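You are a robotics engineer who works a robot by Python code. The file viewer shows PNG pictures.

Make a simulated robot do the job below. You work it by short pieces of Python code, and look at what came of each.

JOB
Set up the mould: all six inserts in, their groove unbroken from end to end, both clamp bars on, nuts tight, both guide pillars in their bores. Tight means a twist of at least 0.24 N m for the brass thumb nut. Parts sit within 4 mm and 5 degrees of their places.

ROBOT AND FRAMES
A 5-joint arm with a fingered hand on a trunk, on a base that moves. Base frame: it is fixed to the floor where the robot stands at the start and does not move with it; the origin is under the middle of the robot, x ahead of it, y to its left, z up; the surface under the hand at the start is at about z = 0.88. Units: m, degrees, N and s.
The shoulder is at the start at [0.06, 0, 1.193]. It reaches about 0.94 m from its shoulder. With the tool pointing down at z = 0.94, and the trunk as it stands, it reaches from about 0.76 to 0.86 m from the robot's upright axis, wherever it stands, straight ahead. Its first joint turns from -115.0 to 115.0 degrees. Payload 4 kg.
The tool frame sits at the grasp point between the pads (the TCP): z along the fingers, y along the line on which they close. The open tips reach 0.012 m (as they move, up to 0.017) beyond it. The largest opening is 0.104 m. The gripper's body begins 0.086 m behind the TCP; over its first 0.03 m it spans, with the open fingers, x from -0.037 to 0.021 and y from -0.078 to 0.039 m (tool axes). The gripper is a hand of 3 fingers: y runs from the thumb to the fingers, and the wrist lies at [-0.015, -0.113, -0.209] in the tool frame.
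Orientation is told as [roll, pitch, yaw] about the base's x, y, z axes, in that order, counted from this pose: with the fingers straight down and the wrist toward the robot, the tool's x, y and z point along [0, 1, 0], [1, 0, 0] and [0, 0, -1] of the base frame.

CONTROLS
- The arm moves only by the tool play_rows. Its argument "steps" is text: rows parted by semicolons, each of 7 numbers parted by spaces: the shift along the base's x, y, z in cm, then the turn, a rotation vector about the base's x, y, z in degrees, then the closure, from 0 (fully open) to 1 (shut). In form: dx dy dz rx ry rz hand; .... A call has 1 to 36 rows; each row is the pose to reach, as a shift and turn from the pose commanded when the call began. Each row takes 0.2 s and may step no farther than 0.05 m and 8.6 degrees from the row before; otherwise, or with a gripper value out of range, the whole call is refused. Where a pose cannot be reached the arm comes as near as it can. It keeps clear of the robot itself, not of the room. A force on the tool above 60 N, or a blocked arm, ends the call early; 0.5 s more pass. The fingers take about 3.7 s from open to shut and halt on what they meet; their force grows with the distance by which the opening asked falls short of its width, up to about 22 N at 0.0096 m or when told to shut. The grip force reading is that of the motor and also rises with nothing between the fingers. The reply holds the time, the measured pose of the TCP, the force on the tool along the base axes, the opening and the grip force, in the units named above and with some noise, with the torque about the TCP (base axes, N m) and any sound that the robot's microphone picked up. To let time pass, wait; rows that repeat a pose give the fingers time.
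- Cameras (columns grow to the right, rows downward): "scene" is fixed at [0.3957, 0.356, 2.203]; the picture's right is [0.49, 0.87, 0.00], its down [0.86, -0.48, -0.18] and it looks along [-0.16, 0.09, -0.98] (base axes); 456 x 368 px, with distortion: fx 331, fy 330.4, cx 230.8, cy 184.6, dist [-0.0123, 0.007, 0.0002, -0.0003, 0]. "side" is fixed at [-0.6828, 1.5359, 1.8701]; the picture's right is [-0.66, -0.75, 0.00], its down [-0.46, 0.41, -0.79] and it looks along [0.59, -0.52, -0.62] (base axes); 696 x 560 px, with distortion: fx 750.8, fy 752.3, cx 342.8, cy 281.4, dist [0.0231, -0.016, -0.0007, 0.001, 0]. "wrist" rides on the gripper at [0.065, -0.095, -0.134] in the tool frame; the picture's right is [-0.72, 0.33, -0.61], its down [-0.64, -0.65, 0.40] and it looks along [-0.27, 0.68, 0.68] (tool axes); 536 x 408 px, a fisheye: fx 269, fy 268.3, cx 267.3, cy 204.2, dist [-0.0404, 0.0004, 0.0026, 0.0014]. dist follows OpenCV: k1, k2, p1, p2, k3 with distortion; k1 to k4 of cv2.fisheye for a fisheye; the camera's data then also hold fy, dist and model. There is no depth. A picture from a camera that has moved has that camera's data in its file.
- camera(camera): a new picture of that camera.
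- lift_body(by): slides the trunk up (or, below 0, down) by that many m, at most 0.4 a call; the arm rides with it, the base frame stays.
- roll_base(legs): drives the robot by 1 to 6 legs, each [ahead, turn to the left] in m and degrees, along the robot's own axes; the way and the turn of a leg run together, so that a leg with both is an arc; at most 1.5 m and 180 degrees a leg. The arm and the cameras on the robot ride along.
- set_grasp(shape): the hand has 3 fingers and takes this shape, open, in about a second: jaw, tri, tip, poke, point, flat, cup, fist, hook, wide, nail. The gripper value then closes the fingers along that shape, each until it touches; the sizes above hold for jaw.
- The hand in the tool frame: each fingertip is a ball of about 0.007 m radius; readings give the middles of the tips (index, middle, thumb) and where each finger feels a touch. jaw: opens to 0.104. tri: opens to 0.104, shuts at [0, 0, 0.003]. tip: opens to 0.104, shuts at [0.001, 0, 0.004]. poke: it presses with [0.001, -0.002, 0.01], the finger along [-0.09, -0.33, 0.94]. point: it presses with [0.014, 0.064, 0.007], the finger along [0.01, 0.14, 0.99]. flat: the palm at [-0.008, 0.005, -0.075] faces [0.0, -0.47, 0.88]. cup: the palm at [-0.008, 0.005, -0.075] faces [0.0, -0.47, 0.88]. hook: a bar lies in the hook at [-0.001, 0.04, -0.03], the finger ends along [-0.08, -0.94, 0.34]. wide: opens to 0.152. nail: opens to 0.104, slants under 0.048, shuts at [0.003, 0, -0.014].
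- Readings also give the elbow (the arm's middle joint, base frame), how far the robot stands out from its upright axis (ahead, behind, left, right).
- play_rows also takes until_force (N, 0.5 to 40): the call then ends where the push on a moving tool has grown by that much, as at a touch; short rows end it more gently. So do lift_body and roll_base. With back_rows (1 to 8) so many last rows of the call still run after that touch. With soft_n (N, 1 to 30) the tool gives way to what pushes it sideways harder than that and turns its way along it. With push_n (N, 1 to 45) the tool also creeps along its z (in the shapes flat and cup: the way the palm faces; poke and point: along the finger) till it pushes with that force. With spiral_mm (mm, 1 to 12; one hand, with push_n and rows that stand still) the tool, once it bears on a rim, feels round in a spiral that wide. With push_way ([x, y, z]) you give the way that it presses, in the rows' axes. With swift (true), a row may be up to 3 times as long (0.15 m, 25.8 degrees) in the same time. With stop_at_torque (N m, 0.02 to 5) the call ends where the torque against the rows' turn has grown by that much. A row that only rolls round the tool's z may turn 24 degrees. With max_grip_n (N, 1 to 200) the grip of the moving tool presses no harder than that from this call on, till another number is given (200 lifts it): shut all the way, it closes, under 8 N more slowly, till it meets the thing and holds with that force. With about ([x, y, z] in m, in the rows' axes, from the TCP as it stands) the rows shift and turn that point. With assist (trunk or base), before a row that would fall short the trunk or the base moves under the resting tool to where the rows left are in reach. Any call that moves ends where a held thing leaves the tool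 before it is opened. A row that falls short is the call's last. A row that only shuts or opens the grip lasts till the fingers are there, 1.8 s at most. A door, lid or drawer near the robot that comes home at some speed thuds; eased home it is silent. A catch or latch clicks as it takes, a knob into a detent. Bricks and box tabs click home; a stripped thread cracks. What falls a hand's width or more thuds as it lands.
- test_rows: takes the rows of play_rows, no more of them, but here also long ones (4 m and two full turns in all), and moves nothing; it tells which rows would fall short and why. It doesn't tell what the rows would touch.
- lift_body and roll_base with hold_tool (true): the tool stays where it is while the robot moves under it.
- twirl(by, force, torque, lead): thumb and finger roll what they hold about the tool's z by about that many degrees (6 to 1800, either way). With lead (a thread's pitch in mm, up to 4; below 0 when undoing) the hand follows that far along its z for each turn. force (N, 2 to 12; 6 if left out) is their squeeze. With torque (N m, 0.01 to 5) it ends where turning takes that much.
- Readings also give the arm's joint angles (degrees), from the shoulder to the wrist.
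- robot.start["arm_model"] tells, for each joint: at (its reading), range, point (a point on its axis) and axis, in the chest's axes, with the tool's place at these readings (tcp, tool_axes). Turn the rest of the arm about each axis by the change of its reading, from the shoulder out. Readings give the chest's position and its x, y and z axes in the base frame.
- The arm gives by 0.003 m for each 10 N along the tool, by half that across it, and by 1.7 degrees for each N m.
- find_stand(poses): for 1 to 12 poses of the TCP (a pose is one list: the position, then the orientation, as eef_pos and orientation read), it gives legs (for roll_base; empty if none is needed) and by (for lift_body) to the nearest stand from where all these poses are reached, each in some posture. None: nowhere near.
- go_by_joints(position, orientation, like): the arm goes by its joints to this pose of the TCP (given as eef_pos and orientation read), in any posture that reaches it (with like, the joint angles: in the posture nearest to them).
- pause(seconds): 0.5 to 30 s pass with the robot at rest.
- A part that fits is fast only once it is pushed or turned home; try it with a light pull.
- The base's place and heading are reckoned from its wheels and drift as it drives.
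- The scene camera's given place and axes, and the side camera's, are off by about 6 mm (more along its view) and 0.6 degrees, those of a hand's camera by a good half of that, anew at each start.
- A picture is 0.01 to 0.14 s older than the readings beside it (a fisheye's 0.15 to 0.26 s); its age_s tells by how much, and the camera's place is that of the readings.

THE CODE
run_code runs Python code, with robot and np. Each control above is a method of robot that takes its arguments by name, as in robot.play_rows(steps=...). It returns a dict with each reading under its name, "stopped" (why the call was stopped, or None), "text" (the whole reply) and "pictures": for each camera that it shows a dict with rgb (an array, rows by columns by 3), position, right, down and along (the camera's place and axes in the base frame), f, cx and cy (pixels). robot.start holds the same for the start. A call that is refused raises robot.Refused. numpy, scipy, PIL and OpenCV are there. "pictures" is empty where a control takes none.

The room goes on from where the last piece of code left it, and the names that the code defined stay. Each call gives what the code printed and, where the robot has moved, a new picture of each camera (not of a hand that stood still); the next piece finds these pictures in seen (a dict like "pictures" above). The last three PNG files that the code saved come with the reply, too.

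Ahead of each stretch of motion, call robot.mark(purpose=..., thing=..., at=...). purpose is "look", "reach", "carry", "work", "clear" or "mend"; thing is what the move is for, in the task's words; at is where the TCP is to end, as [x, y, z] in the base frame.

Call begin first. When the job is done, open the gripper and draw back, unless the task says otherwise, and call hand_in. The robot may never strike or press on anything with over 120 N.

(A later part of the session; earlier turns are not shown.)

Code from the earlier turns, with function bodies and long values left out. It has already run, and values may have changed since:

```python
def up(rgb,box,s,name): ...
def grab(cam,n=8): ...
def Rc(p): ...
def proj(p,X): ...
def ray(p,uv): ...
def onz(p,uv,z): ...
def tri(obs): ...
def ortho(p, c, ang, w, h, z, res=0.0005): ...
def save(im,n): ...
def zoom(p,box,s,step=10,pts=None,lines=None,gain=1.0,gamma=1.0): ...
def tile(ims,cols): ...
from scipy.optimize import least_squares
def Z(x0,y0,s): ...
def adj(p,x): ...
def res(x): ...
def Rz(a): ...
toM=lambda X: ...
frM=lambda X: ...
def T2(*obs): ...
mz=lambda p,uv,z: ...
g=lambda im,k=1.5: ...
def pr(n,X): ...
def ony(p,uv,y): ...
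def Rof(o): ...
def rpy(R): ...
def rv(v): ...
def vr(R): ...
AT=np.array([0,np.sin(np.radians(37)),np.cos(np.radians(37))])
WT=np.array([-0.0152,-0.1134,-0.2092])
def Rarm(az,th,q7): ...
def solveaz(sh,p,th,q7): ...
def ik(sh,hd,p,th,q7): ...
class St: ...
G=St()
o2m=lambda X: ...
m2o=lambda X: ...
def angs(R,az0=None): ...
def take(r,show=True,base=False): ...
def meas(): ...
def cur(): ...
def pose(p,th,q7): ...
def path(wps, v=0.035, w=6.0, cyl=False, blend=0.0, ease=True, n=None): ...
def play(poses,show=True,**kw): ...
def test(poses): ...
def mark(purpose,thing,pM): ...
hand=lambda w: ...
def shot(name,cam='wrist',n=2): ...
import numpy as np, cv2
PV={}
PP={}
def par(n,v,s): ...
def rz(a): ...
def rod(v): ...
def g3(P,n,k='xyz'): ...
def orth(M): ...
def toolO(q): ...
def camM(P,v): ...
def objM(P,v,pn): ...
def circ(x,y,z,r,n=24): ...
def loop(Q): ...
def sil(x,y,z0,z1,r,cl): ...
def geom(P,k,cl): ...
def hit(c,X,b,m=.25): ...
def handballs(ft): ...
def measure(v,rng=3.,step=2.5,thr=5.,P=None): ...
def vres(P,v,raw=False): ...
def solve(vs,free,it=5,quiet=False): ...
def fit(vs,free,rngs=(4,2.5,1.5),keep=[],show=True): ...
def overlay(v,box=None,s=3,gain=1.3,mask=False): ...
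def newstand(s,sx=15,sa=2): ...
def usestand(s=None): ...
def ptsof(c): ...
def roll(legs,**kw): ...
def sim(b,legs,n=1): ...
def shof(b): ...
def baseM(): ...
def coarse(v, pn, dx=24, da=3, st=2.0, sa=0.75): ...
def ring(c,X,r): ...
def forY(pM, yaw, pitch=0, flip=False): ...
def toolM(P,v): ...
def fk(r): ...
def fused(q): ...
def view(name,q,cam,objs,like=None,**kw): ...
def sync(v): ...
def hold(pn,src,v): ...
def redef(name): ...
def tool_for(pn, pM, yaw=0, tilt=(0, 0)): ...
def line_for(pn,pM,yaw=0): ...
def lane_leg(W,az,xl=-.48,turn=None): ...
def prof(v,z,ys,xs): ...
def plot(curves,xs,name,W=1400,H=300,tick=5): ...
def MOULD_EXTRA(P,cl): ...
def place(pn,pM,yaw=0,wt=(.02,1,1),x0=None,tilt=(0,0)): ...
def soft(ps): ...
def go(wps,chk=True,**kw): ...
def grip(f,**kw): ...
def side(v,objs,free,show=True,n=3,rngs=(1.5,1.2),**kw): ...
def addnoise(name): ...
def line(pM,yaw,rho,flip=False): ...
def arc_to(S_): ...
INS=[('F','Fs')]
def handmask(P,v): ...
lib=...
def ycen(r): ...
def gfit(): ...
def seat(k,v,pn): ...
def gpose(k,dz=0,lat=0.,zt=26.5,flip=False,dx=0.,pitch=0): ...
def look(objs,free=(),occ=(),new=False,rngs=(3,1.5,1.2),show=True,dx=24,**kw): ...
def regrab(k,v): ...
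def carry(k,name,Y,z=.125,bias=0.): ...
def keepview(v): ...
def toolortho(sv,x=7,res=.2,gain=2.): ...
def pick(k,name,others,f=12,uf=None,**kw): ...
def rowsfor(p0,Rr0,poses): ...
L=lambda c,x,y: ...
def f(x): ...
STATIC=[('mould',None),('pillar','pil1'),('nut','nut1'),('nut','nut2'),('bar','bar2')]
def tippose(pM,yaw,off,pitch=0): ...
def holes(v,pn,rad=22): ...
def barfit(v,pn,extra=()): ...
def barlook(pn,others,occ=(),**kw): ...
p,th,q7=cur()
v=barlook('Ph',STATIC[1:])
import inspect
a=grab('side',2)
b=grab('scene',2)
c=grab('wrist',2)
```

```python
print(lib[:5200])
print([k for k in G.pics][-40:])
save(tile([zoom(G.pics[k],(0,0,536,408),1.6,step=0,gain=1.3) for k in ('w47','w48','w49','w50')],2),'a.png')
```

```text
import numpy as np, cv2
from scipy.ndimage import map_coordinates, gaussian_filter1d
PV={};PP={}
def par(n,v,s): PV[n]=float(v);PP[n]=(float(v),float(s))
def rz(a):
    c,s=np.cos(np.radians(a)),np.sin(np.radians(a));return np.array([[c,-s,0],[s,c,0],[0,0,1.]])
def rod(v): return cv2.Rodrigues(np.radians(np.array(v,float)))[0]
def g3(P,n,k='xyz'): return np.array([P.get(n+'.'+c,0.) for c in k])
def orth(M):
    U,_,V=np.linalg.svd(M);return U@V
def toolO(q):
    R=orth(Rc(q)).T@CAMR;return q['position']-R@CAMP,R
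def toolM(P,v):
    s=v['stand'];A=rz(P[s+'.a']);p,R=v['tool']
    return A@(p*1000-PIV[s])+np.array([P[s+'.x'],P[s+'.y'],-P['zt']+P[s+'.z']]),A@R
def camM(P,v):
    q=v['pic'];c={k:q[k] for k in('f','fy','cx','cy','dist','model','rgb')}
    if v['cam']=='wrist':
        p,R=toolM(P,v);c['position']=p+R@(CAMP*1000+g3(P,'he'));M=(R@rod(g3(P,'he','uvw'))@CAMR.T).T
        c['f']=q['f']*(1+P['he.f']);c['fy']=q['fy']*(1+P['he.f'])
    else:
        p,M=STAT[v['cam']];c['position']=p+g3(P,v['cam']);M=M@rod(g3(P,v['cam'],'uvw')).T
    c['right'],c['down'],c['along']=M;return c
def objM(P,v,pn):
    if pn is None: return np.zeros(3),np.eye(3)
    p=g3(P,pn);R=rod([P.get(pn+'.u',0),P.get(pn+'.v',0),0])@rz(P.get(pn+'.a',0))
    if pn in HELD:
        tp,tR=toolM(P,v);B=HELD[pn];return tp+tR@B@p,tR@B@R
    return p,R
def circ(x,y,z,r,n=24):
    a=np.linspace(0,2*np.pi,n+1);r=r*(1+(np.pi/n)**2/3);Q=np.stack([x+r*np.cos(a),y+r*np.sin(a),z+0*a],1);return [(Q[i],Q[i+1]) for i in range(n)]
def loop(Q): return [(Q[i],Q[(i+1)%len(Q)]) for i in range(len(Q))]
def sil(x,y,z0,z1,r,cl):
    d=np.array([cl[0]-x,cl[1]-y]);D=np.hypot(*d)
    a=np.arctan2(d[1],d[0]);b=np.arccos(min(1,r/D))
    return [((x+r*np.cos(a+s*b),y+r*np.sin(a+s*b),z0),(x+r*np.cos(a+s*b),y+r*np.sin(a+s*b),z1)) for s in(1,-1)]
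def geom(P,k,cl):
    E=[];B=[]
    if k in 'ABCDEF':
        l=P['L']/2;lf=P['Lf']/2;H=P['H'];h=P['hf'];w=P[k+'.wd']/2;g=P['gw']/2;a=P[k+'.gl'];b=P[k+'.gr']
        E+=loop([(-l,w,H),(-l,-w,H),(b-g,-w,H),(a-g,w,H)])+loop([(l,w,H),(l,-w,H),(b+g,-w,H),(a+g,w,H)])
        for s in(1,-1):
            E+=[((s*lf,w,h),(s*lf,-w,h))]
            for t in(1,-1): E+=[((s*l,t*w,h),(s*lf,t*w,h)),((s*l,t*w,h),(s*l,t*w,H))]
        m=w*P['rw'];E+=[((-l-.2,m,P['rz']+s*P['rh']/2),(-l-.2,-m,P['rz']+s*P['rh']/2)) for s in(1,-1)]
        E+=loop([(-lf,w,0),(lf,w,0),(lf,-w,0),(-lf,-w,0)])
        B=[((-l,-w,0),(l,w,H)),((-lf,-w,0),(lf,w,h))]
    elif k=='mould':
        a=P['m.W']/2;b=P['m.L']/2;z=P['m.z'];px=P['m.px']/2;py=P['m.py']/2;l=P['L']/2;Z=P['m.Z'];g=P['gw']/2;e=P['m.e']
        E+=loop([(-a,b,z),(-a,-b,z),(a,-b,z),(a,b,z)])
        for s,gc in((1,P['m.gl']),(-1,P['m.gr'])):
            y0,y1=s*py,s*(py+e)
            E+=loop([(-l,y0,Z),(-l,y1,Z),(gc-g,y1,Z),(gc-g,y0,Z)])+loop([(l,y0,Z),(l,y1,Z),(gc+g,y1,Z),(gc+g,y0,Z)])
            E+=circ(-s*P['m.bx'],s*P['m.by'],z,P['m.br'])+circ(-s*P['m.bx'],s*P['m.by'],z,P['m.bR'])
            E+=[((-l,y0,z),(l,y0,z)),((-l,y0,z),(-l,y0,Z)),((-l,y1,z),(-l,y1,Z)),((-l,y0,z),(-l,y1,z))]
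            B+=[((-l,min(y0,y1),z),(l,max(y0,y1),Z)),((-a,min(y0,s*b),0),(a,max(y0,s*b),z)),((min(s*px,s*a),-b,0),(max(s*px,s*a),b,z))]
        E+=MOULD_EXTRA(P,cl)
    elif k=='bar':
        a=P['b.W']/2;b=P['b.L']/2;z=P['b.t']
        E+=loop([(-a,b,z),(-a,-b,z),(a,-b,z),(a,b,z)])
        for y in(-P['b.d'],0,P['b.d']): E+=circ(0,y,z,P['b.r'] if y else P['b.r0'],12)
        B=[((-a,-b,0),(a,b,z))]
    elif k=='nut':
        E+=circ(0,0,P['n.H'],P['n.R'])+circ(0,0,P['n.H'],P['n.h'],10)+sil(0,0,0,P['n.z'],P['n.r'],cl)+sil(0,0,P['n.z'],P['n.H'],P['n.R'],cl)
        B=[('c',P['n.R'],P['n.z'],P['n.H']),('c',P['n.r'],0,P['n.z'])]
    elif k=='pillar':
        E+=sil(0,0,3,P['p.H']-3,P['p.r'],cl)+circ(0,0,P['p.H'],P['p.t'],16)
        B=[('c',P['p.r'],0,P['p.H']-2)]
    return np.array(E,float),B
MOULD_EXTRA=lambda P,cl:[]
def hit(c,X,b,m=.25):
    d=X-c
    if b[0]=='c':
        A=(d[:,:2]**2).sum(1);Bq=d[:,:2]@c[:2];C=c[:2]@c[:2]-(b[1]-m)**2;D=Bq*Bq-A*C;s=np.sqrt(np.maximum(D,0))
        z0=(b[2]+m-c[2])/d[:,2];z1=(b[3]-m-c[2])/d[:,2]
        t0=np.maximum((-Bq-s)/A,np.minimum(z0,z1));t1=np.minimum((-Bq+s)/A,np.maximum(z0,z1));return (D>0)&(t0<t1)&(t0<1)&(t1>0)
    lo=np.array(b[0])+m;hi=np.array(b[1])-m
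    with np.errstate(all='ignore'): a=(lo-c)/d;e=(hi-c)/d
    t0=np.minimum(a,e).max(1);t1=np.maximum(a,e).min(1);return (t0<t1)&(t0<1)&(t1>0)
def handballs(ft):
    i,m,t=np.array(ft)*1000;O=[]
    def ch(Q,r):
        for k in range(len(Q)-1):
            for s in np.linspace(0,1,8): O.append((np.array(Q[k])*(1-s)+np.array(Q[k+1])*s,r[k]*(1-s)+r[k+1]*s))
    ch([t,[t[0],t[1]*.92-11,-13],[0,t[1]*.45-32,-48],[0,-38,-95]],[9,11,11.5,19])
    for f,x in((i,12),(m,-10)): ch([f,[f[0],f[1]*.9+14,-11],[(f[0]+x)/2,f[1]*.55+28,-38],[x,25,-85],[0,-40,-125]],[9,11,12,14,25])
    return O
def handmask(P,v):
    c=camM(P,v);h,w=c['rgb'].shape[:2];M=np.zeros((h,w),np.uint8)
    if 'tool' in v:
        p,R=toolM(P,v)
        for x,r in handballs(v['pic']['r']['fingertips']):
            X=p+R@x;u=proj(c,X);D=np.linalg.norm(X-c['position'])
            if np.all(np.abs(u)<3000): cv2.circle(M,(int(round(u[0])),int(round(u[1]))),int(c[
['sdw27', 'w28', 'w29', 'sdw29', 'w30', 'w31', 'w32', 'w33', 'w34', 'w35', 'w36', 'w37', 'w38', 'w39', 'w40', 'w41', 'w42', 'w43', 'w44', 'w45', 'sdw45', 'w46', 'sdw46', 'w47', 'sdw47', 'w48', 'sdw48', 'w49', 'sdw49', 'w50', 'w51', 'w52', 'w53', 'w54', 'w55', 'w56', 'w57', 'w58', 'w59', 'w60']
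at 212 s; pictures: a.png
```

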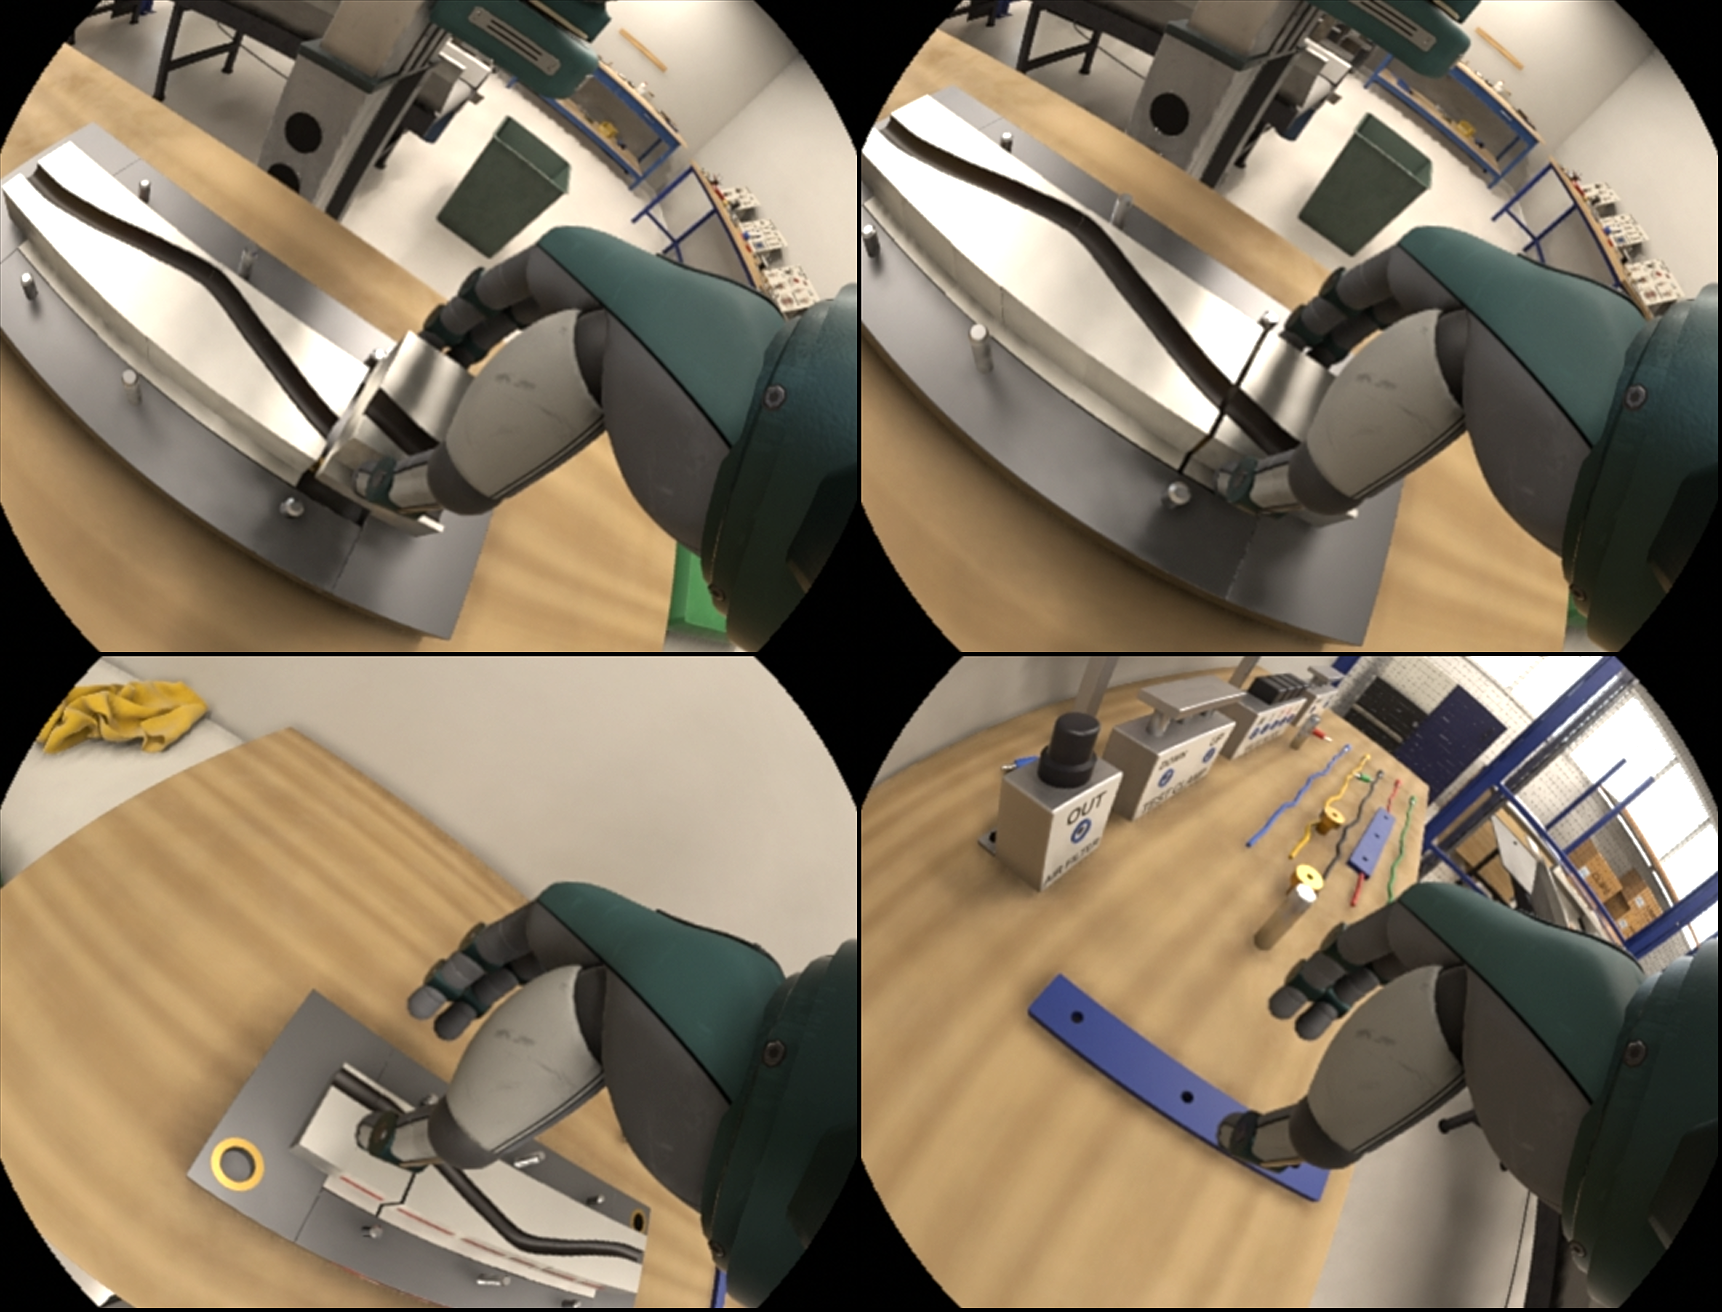

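```python
def line_for(pn,pM,yaw=0,tilt=(0,0)):
    p,R=tool_for(pn,pM,yaw,tilt);az,th,q7=angs(R,0);return (p+R@WT)[:2],az,th,q7
W,az,th,q7=line_for('Ph',[48,0,54],0,(0,9));print(W,az,th,q7,cur())
b=baseM();n=np.array([-np.sin(np.radians(az)),np.cos(np.radians(az))])
def f(x):
    e=sim(b,[[x[0],0],[x[1],x[2]]])[-1];return [(shof(e)-W)@n*1000,(e[0]+.49)/.005,(e[2]-90)/1.]
x=least_squares(f,[-.1,-.33,90]).x;legs=[[x[0],0],[x[1],x[2]]];print(legs);S_=sim(b,legs,6);print(np.round(S_,3));e=S_[-1]
pf,Rf=tool_for('Ph',[48,0,105],0,(0,4))
rel=rz(-e[2])@(pf-np.r_[e[:2],0]);print(rel)
for s_ in [b]+list(S_): print(np.round(rz(s_[2])@rel+np.r_[s_[:2],0],3))
print('q1',e[2]-az)
```

```text
[-0.0318 -0.0255] 5.194414780287958 151.70798446420287 5.837824332779176 (array([0.2188, 0.6069, 0.901 ]), np.float64(142.32035240614795), np.float64(12.481647204831262))
[[np.float64(-0.11926935178189345), 0], [np.float64(-0.28139130762455045), np.float64(91.50977404545083)]]
[[-0.21   0.046 -1.51 ]
 [-0.23   0.047 -1.51 ]
 [-0.25   0.047 -1.51 ]
 [-0.269  0.048 -1.51 ]
 [-0.289  0.048 -1.51 ]
 [-0.309  0.049 -1.51 ]
 [-0.356  0.044 13.742]
 [-0.399  0.027 28.993]
 [-0.437 -0.001 44.245]
 [-0.466 -0.038 59.497]
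 [-0.484 -0.081 74.748]
 [-0.49  -0.127 90.   ]]
[ 0.1277 -0.5386  0.0994]
[-0.076 -0.496  0.099]
[-0.096 -0.496  0.099]
[-0.116 -0.495  0.099]
[-0.136 -0.494  0.099]
[-0.156 -0.494  0.099]
[-0.176 -0.493  0.099]
[-0.196 -0.493  0.099]
[-0.104 -0.449  0.099]
[-0.026 -0.382  0.099]
[ 0.031 -0.298  0.099]
[ 0.063 -0.201  0.099]
[ 0.069 -0.099  0.099]
[0.049 0.001 0.099]
q1 84.80558521971204
at 212 s; pictures: none, as the robot has not moved
```

```python
so=np.array([r['stands out'] for r in G.log if 'stands out' in r]);print(so.min(0))
last=None
for r in G.log:
    x=r['robot x, y, heading']
    if last is None or np.abs(np.array(x)-last)[:2].max()>.02 or abs(x[2]-last[2])>2: print(r['time'],np.round(o2m([x[0],x[1],0])[:2],3),round(x[2]+G.a,1));last=np.array(x)
ks=[k for k in G.pics if k.startswith('sd')];print(ks)
save(tile([robot.start['pictures']['side']['rgb'],G.pics[ks[0]]['rgb'],G.pics['sdw49']['rgb'],zoom(robot.start['pictures']['scene'],(0,0,456,368),1.5,step=0)],2),'a.png')
```

```text
[0.286 0.286 0.326 0.326]
3.2 [-0.423 -0.984] -18.8
4.6 [-0.421 -0.984] -16.3
10.9 [-0.496 -1.145] 90.8
26.5 [-0.5   -0.215] 90.0
46.9 [-0.452 -0.028] 59.4
64.2 [-0.417 -0.75 ] 92.6
82.8 [-0.438 -0.116] 55.1
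94.6 [-0.505 -0.312] 87.4
116.8 [-0.491  0.058] 89.8
129.0 [-0.482 -0.741] 91.6
141.9 [-0.496  0.004] 90.4
152.1 [-0.504 -0.18 ] 86.7
166.0 [-0.495 -0.034] 90.2
186.1 [-0.189  0.045] -1.5
['sd5', 'sd6', 'sdw9', 'sdw13', 'sdw17', 'sdw19', 'sdw27', 'sdw29', 'sdw45', 'sdw46', 'sdw47', 'sdw48', 'sdw49']
at 212 s; pictures: a.png
```

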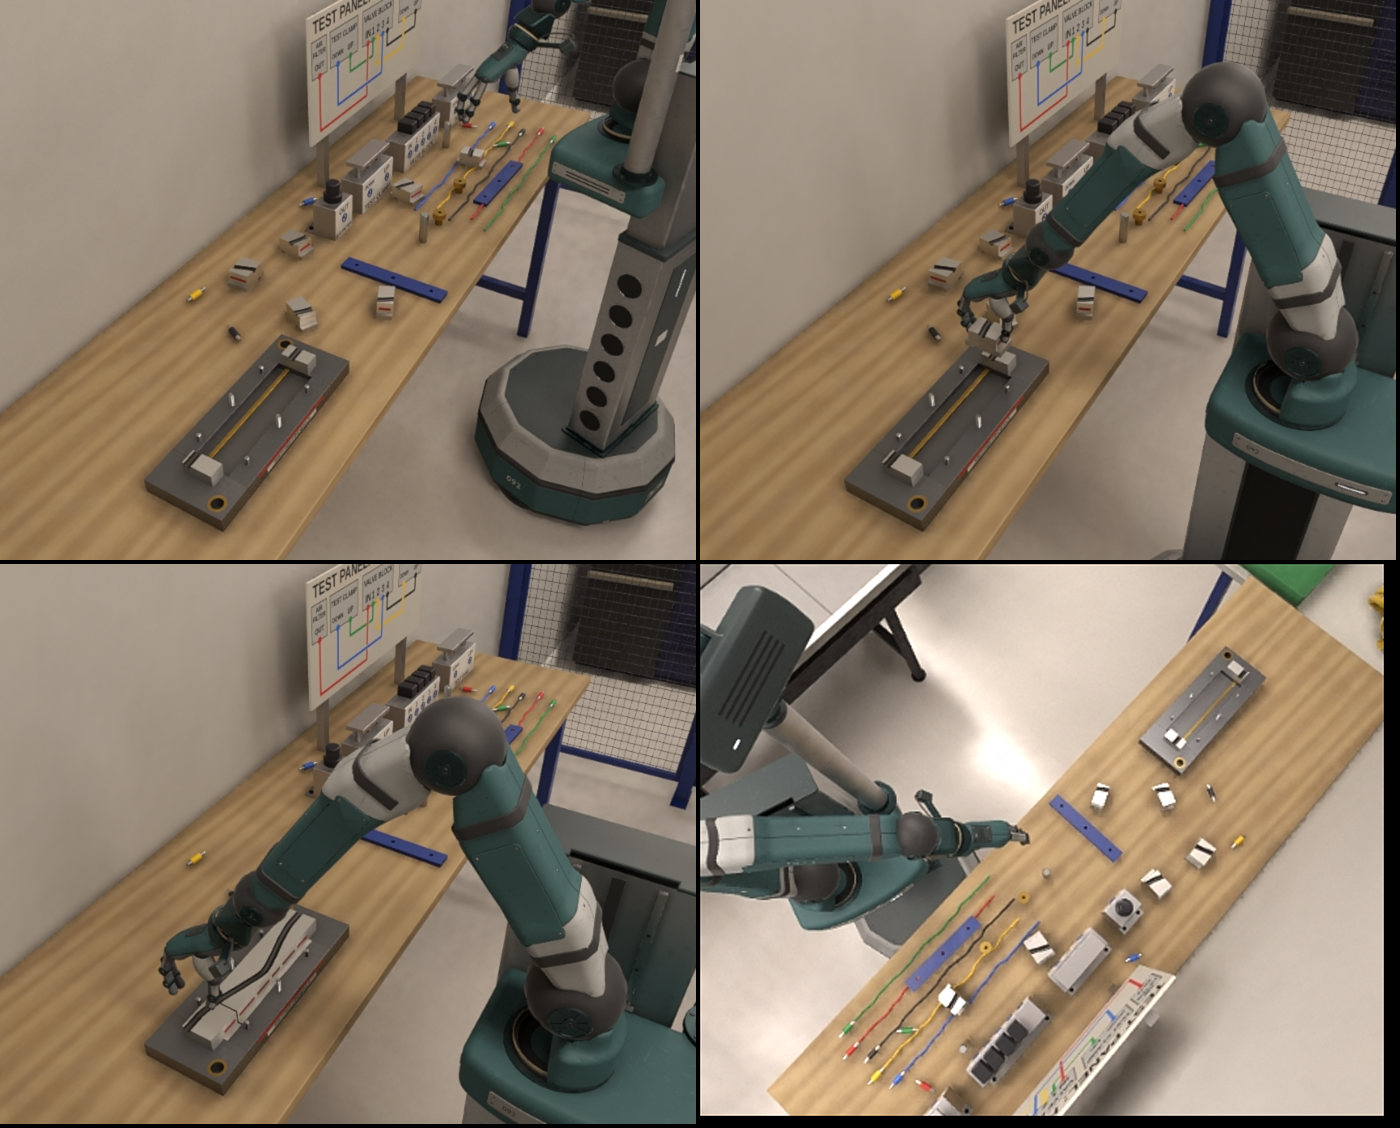

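```python
pf,Rf=tool_for('Ph',[48,0,102],0,(0,3));_,th,q7=angs(Rf,0)
rel=rz(-e[2])@(pf-np.r_[e[:2],0]);p1=rz(b[2])@rel+np.r_[b[:2],0]
mark('carry','rear clamp bar',tool_for('Ph',[48,0,52],0,(0,9))[0])
p0,t0,q0=cur()
go([(p0+[0,0,.035],t0+(th-t0)*.3,q0+(q7-q0)*.3,1.),(m2o(p1),th,q7,1.)],v=.012,w=2,blend=.03)
print(G.r['fingertips'],G.r.get('touch'))
if not G.r['stopped'] and G.r['force'][2]<-3.5:
    roll([[legs[0][0]*1.02,0],[legs[1][0]*1.02,legs[1][1]]]);print(G.r['text'])
    v=barlook('Ph',[('mould',None)]+INS,new=True);save(overlay(v,s=2.4),'a.png')
```

```text
t 214.9 stop None | M [ -76.3 -495.5   96.6] rpyM [  2.9   2.9 -90.2] F [-0.4 -0.4 -6.9] T [ 0.   -0.05 -0.02] w 0.029 gf 9.2 q [84.7, 31.1, 0.0, 114.7, 0.0, 0.1, 5.1]
    {'touch': [[0.0014, 0.0163, -0.0121], None, [0.0018, -0.0192, -0.0125]], "joints allow a turn about the tool's z of": [0.0, 0.0]}
    meas-cmd mm [0.  0.6 0.2] deg [ 0.12 -0.12 -0.09]
[[0.0022, 0.0221, -0.0128], [-0.0097, -0.0019, -0.0591], [0.0022, -0.0249, -0.014]] [[0.0014, 0.0163, -0.0121], None, [0.0018, -0.0192, -0.0125]]
t 220.5 stop None | M [42.3 -9.3 96.8] rpyM [2.9 2.9 1. ] F [ 0.2 -0.2 -5.5] T [0.05 0.02 0.02] w 0.029 gf 9.1 q [84.7, 31.2, 0.0, 114.6, 0.0, 0.0, 5.1]
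    {'touch': [[0.0012, 0.017, -0.0118], None, [0.0006, -0.0188, -0.011]], 'cut short': 'leg 2'}
    base M [-0.498 -0.134 89.713] shoulder M [-0.497 -0.074  0.311]
time: 220.5
eef_pos: [0.1233, 1.0735, 0.9779]
orientation: [2.9, 2.9, 19.9]
force: [0.2, -0.1, -5.5]
ft_torque: [0.04, 0.03, 0.02]
gripper_width: 0.029
grasp_force: 9.1
shape: nail
fingertips: [[0.0022, 0.0221, -0.0128], [-0.0097, -0.0019, -0.0591], [0.0026, -0.0241, -0.0141]]
touch: [[0.0012, 0.017, -0.0118], -, [0.0006, -0.0188, -0.011]]
joint angles: [84.7, 31.2, 0.0, 114.6, 0.0, 0.0, 5.1]
elbow: [-0.1784, 0.9211, 1.4651]
trunk travel left (down, up): [-0.706, 0.284]
robot x, y, heading: [-0.3472, 0.7799, 108.7]
stands out: [0.286, 0.286, 0.326, 0.603]
chest position: [-0.3469, 0.7799, 1.1924]
chest axes: [[-0.3198, 0.9475, -0.0002], [-0.9475, -0.3198, 0.0005], [0.0004, 0.0003, 1.0]]
cut short: leg 2
coarse sw61 [ 0.53 -4.   -2.    0.  ]
w61 tool M [38.3 -9.8 95.9] [2.9  3.18 1.11]
   held Ph [ 37.59 -10.38 101.47] [0.13 3.36 0.63]
3 holes
Ph.x=-0.88(0.11) Ph.y=-0.88(0.11) Ph.z=5.14(0.11) Ph.u=7.61(0.09) Ph.v=0.78(0.30) Ph.a=0.88(0.10) v_w61.x=-0.01(0.06) v_w61.y=0.00(0.07) v_w61.z=-0.49(0.08) v_w61.u=0.03(0.03) v_w61.v=0.29(0.07) v_w61.w=0.00(0.01)
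   w61 1159 med 0.3;
   bar [ 37.69 -10.3  101.14] [2.89 3.87 1.8 ]
   tips in bar [[22.9, 2.1, 7.9], [-1.8, -9.6, 53.9], [-23.3, 3.0, 8.6]] touch [[17.8, 1.2, 6.8], None, [-18.0, 1.0, 5.6]]
at 220 s; pictures: scene, wrist, side, a.png
```

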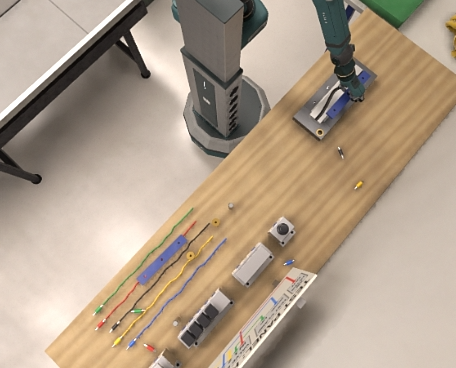

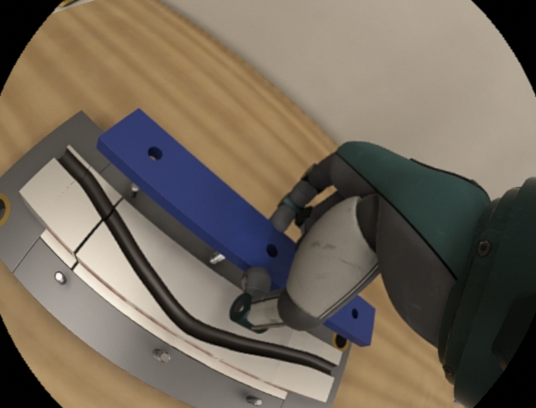

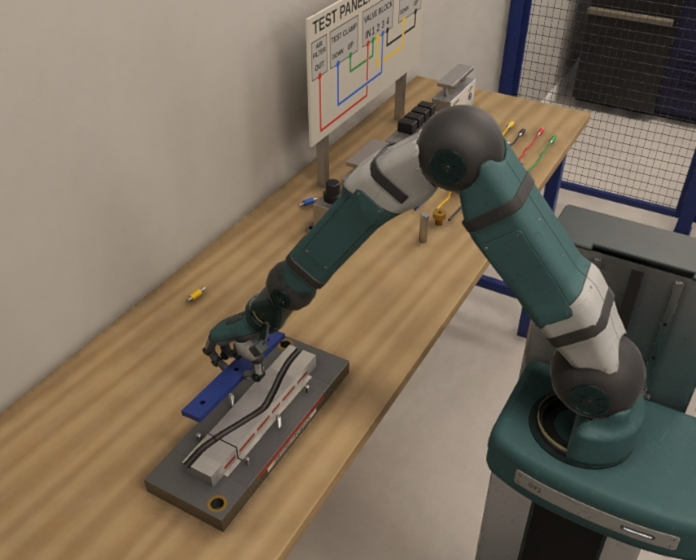

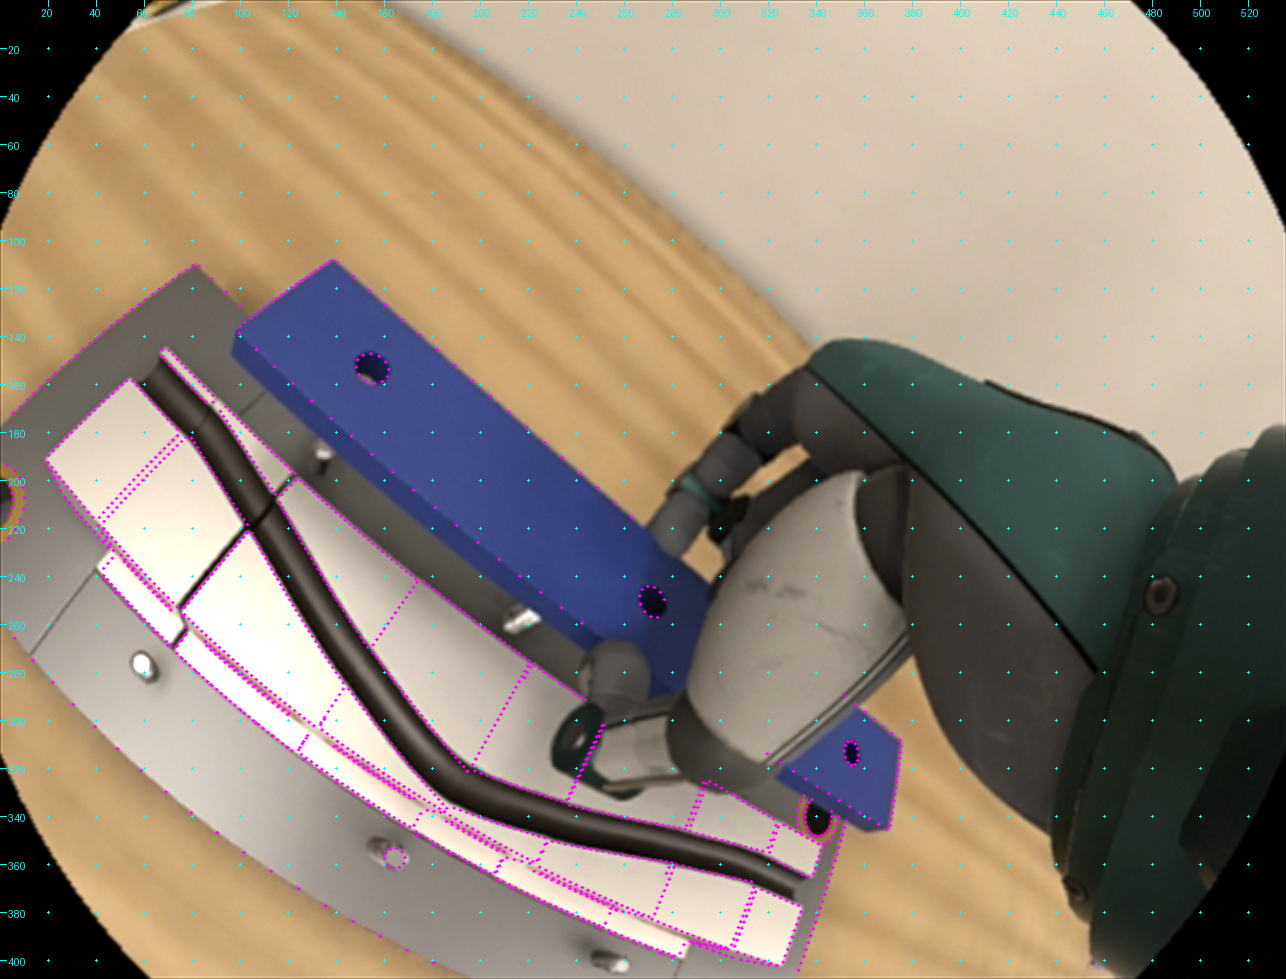

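```python
print([(r['time'],r['cut short'],r['stopped']) for r in G.log if 'cut short' in r])
g_=place('Ph',[48,0,56],0,wt=(.02,1,1),tilt=(0,9));print(g_,G.err)
W,az,th,q7=line_for('Ph',[48,0,54],0,(0,9));print(W,az,th,q7,baseM(),lane_leg(W,az,turn=0))
v=barlook('Ph',[('mould',None)]+INS)
save(zoom(v['pic'],(200,190,330,340),8,gain=1.6),'a.png')
```

```text
[(4.6, 'leg 1', None), (220.5, 'leg 2', None)]
(array([0.1287, 1.0869, 0.9319]), np.float64(151.1083859469604), np.float64(7.613513302420169)) [3.7139 0.0002 0.0008]
[-0.0341 -0.0139] -0.7358073663132879 151.27969526701165 -0.09043747040873426 [-0.5009 -0.1372 89.8908] [[np.float64(0.06928834712008235), 0]]
w62 tool M [38.3 -9.8 95.9] [2.9  3.19 1.11]
   held Ph [ 37.7  -10.3  101.14] [2.82 3.92 1.7 ]
3 holes
Ph.x=-0.88(0.11) Ph.y=-0.89(0.11) Ph.z=5.14(0.11) Ph.u=7.63(0.09) Ph.v=0.76(0.30) Ph.a=0.89(0.10) v_w62.x=-0.01(0.06) v_w62.y=0.00(0.07) v_w62.z=-0.49(0.08) v_w62.u=0.03(0.03) v_w62.v=0.29(0.07) v_w62.w=0.00(0.01)
   w62 1157 med 0.3;
   bar [ 37.7  -10.31 101.14] [2.9  3.86 1.81]
   tips in bar [[22.9, 2.1, 7.9], [-1.8, -9.5, 53.9], [-23.3, 3.1, 8.6]] touch [[17.8, 1.2, 6.8], None, [-18.0, 1.0, 5.6]]
at 220 s; pictures: a.png
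```

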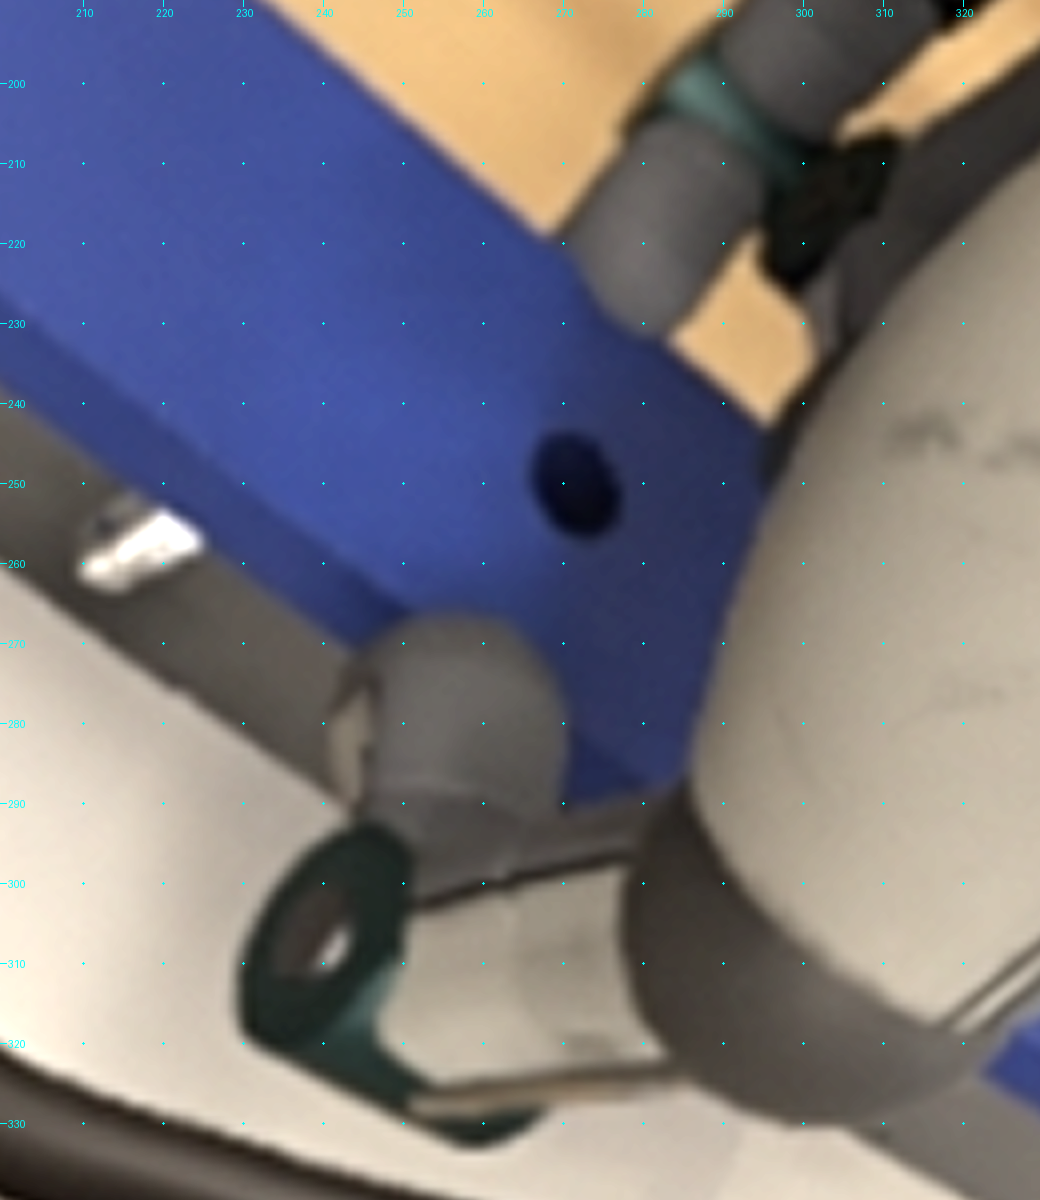

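```python
roll([[.078,0]],until_force=15)
v=barlook('Ph',[('mould',None)]+INS,new=True);save(overlay(v,s=2.4),'a.png')
g_=place('Ph',[48,0,56],0,wt=(.02,1,1),tilt=(0,9));print(g_,G.err)
```

```text
t 223.1 stop None | M [38.5 64.4 95.7] rpyM [2.9 2.9 1.1] F [ 1.2  0.5 -6.4] T [0.   0.01 0.02] w 0.029 gf 8.6 q [84.7, 31.2, 0.0, 114.6, 0.0, 0.0, 5.1]
    {'touch': [[0.0008, 0.0165, -0.0117], None, [0.0011, -0.0196, -0.0129]]}
    base M [-0.501 -0.063 89.963] shoulder M [-0.5   -0.003  0.311]
coarse sw63 [0.54 0.   2.   0.  ]
w63 tool M [38.4 66.5 96. ] [2.85 3.2  1.22]
   held Ph [ 37.82  66.02 101.25] [2.78 3.92 1.82]
3 holes
Ph.x=-0.83(0.11) Ph.y=-0.38(0.11) Ph.z=5.21(0.10) Ph.u=8.27(0.09) Ph.v=0.82(0.29) Ph.a=-0.61(0.09) v_w63.x=-0.01(0.08) v_w63.y=0.00(0.05) v_w63.z=-0.27(0.10) v_w63.u=-0.03(0.03) v_w63.v=0.36(0.08) v_w63.w=0.00(0.02)
   w63 1030 med 0.21;
   bar [ 37.85  66.53 101.28] [3.4  4.01 0.42]
   tips in bar [[22.8, 2.3, 7.9], [-1.6, -9.5, 54.0], [-23.4, 2.0, 8.6]] touch [[17.2, 0.8, 6.7], None, [-18.9, 0.6, 7.4]]
(array([0.1298, 1.0843, 0.9319]), np.float64(151.2237450819625), np.float64(-2.5158140116181356)) [-0.7477  0.     -0.0002]
at 223 s; pictures: scene, wrist, side, a.png
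```

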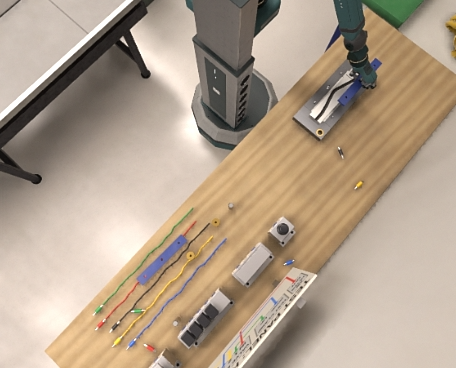

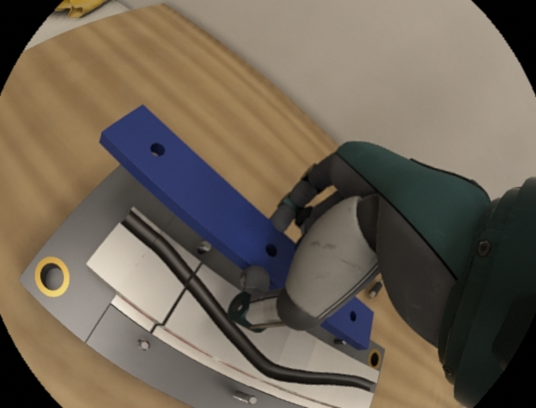

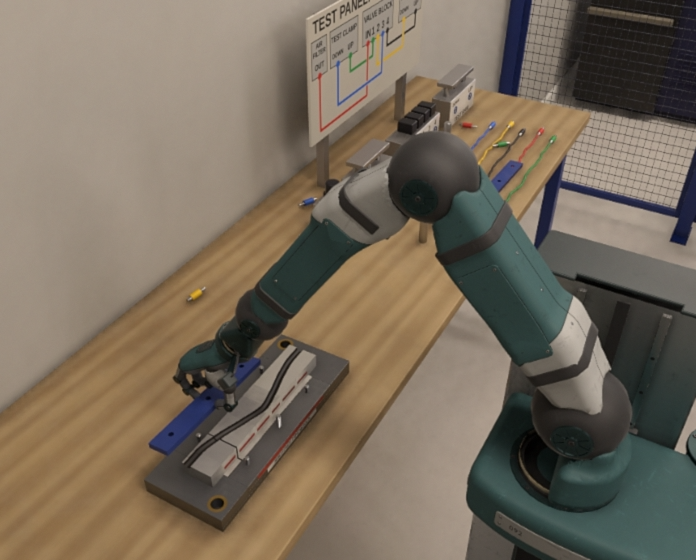

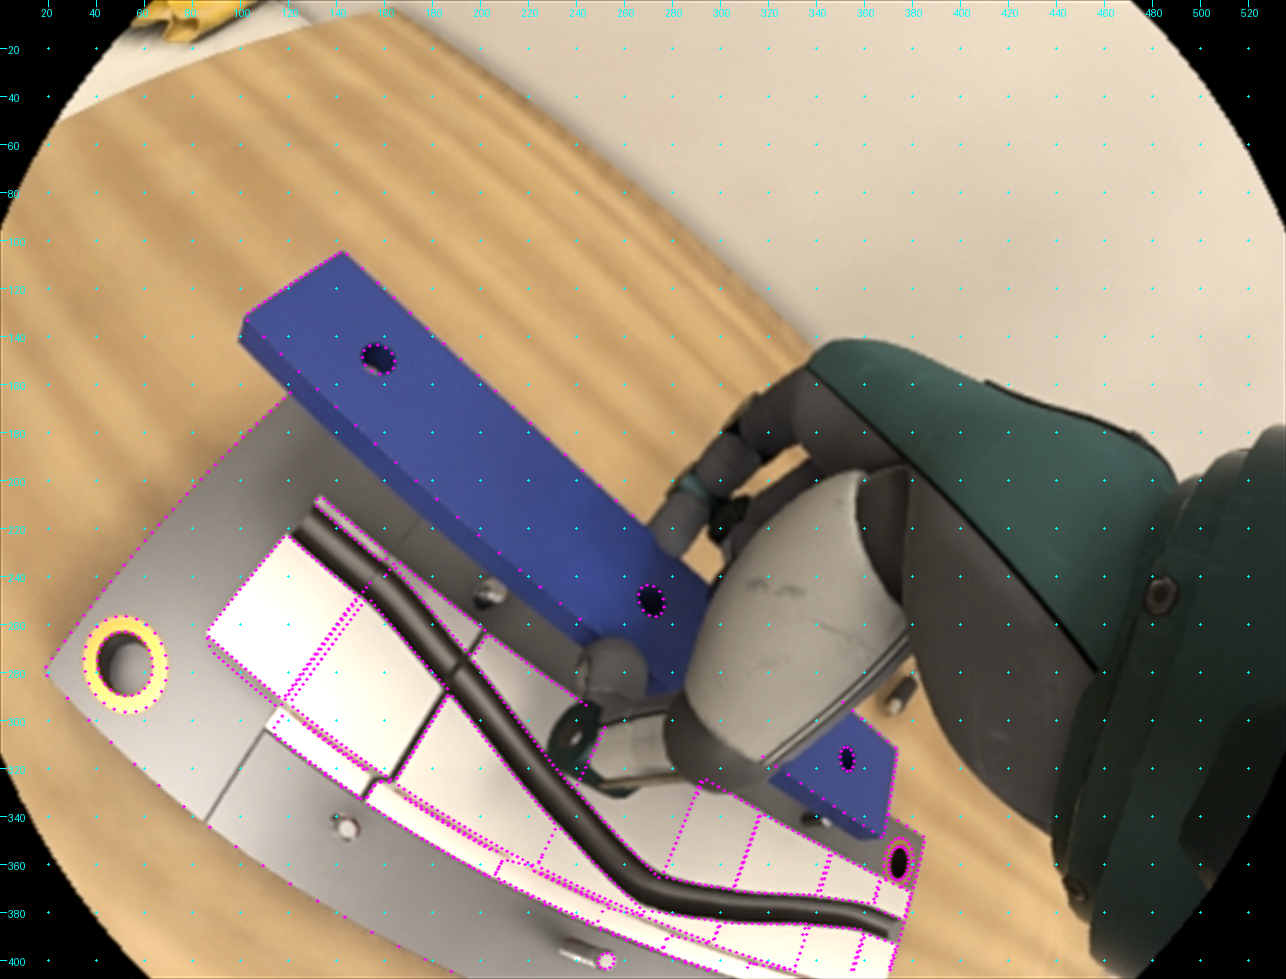

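```python
g1=place('Ph',[48.6,0,74],0,tilt=(0,9));g2=place('Ph',[48.6,0,60],0,tilt=(0,9))
go([(*g1,1.),(*g2,1.)],v=.010,w=2,blend=.012)
v=barlook('Ph',[('mould',None)]+INS);save(overlay(v,s=2.4),'a.png')
g_=place('Ph',[48,0,56],0,wt=(.02,1,1),tilt=(0,9));print(g_,G.err)
```

```text
t 225.7 stop None | M [49.2 -1.3 54.9] rpyM [-1.2  8.1  0.7] F [-0.   0.5 -6.6] T [0.03 0.05 0.  ] w 0.029 gf 9.3 q [91.3, 38.5, 0.0, 108.0, 0.0, 4.5, -2.5]
    {'touch': [[0.0009, 0.0171, -0.0117], None, [-0.0001, -0.0188, -0.0119]], "joints allow a turn about the tool's z of": [0.0, 0.0]}
    meas-cmd mm [ 0.8 -0.7  0.1] deg [ 0.07 -0.13 -0.08]
w64 tool M [49.9 -1.6 56.2] [-1.21  8.37  0.67]
   held Ph [49.79 -1.14 61.43] [-0.73  9.12 -0.13]
3 holes
Ph.x=-0.86(0.11) Ph.y=-0.29(0.10) Ph.z=5.28(0.10) Ph.u=8.19(0.09) Ph.v=0.72(0.28) Ph.a=-0.77(0.09) v_w64.x=0.05(0.02) v_w64.y=-0.77(0.04) v_w64.z=1.26(0.08) v_w64.u=0.02(0.02) v_w64.v=0.33(0.06) v_w64.w=-0.02(0.01)
   w64 1031 med 0.3;
   bar [49.78 -1.04 61.51] [-0.85  9.01 -0.34]
   tips in bar [[22.8, 2.2, 7.8], [-1.5, -9.7, 53.9], [-23.4, 1.9, 8.5]] touch [[17.9, 0.8, 6.6], None, [-18.0, -0.8, 6.4]]
(array([0.1298, 1.0842, 0.9318]), np.float64(151.3258882487579), np.float64(-2.6663188394229165)) [-0.9208  0.     -0.0002]
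at 226 s; pictures: scene, wrist, side, a.png
```

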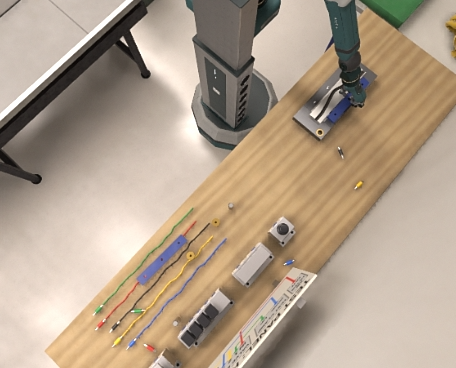

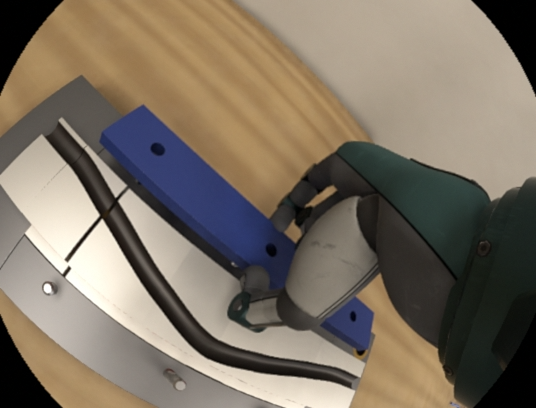

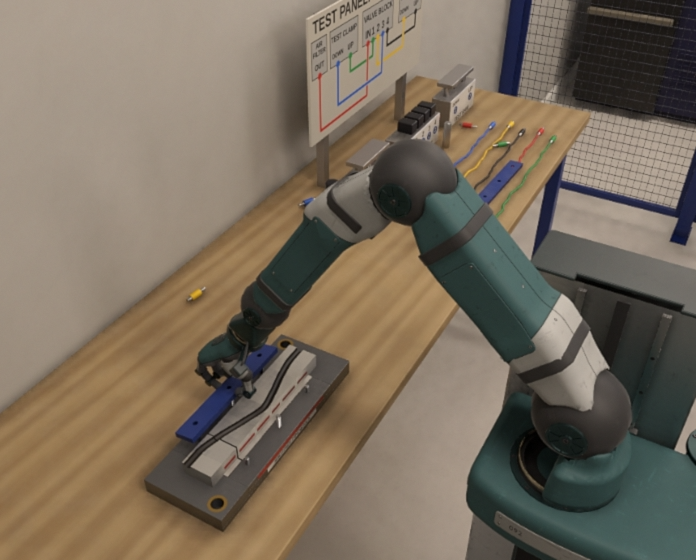

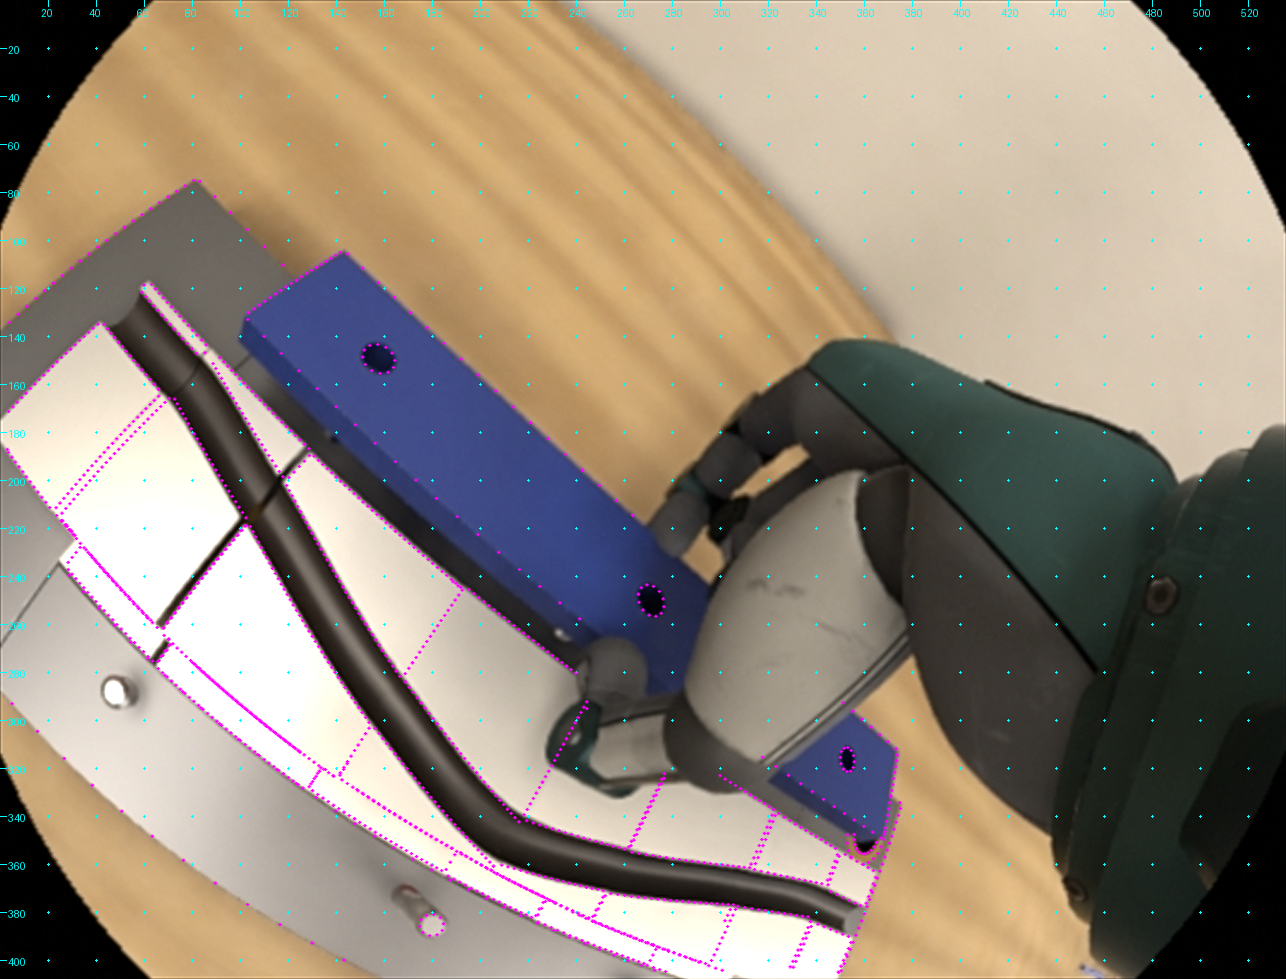

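```python
g2=place('Ph',[48.1,0,55.8],0,tilt=(0,9))
go([(*g2,1.)],v=.003,w=1)
v=barlook('Ph',[('mould',None)]+INS)
```

```text
t 227.2 stop None | M [47.5  0.1 49.1] rpyM [-1.2  8.1  0.7] F [ 1.1  0.2 -5.5] T [ 0.05  0.   -0.01] w 0.0284 gf 9.1 q [91.3, 39.0, 0.0, 108.4, 0.0, 3.7, -2.5]
    {'touch': [[0.0006, 0.0176, -0.0108], None, [0.0011, -0.0191, -0.0135]], "joints allow a turn about the tool's z of": [0.0, 0.0]}
    meas-cmd mm [-0.9  0.4 -1.4] deg [ 0.17 -0.2  -0.21]
w65 tool M [47.8 -0.5 50.1] [-1.13  8.18  0.74]
   held Ph [47.69  0.03 55.45] [-0.74  8.83 -0.21]
3 holes
Ph.x=-0.89(0.11) Ph.y=-0.61(0.11) Ph.z=5.16(0.10) Ph.u=8.41(0.09) Ph.v=0.42(0.28) Ph.a=0.24(0.10) v_w65.x=0.03(0.02) v_w65.y=-0.37(0.03) v_w65.z=0.59(0.07) v_w65.u=0.10(0.02) v_w65.v=0.15(0.05) v_w65.w=0.07(0.01)
   w65 1251 med 0.32;
   bar [47.56 -0.34 55.46] [-0.36  8.59  0.79]
   tips in bar [[22.9, 2.2, 7.7], [-1.4, -9.1, 54.0], [-23.1, 1.1, 8.4]] touch [[18.5, 0.6, 5.7], None, [-18.3, 1.1, 8.2]]
at 227 s; pictures: scene, wrist, side
```

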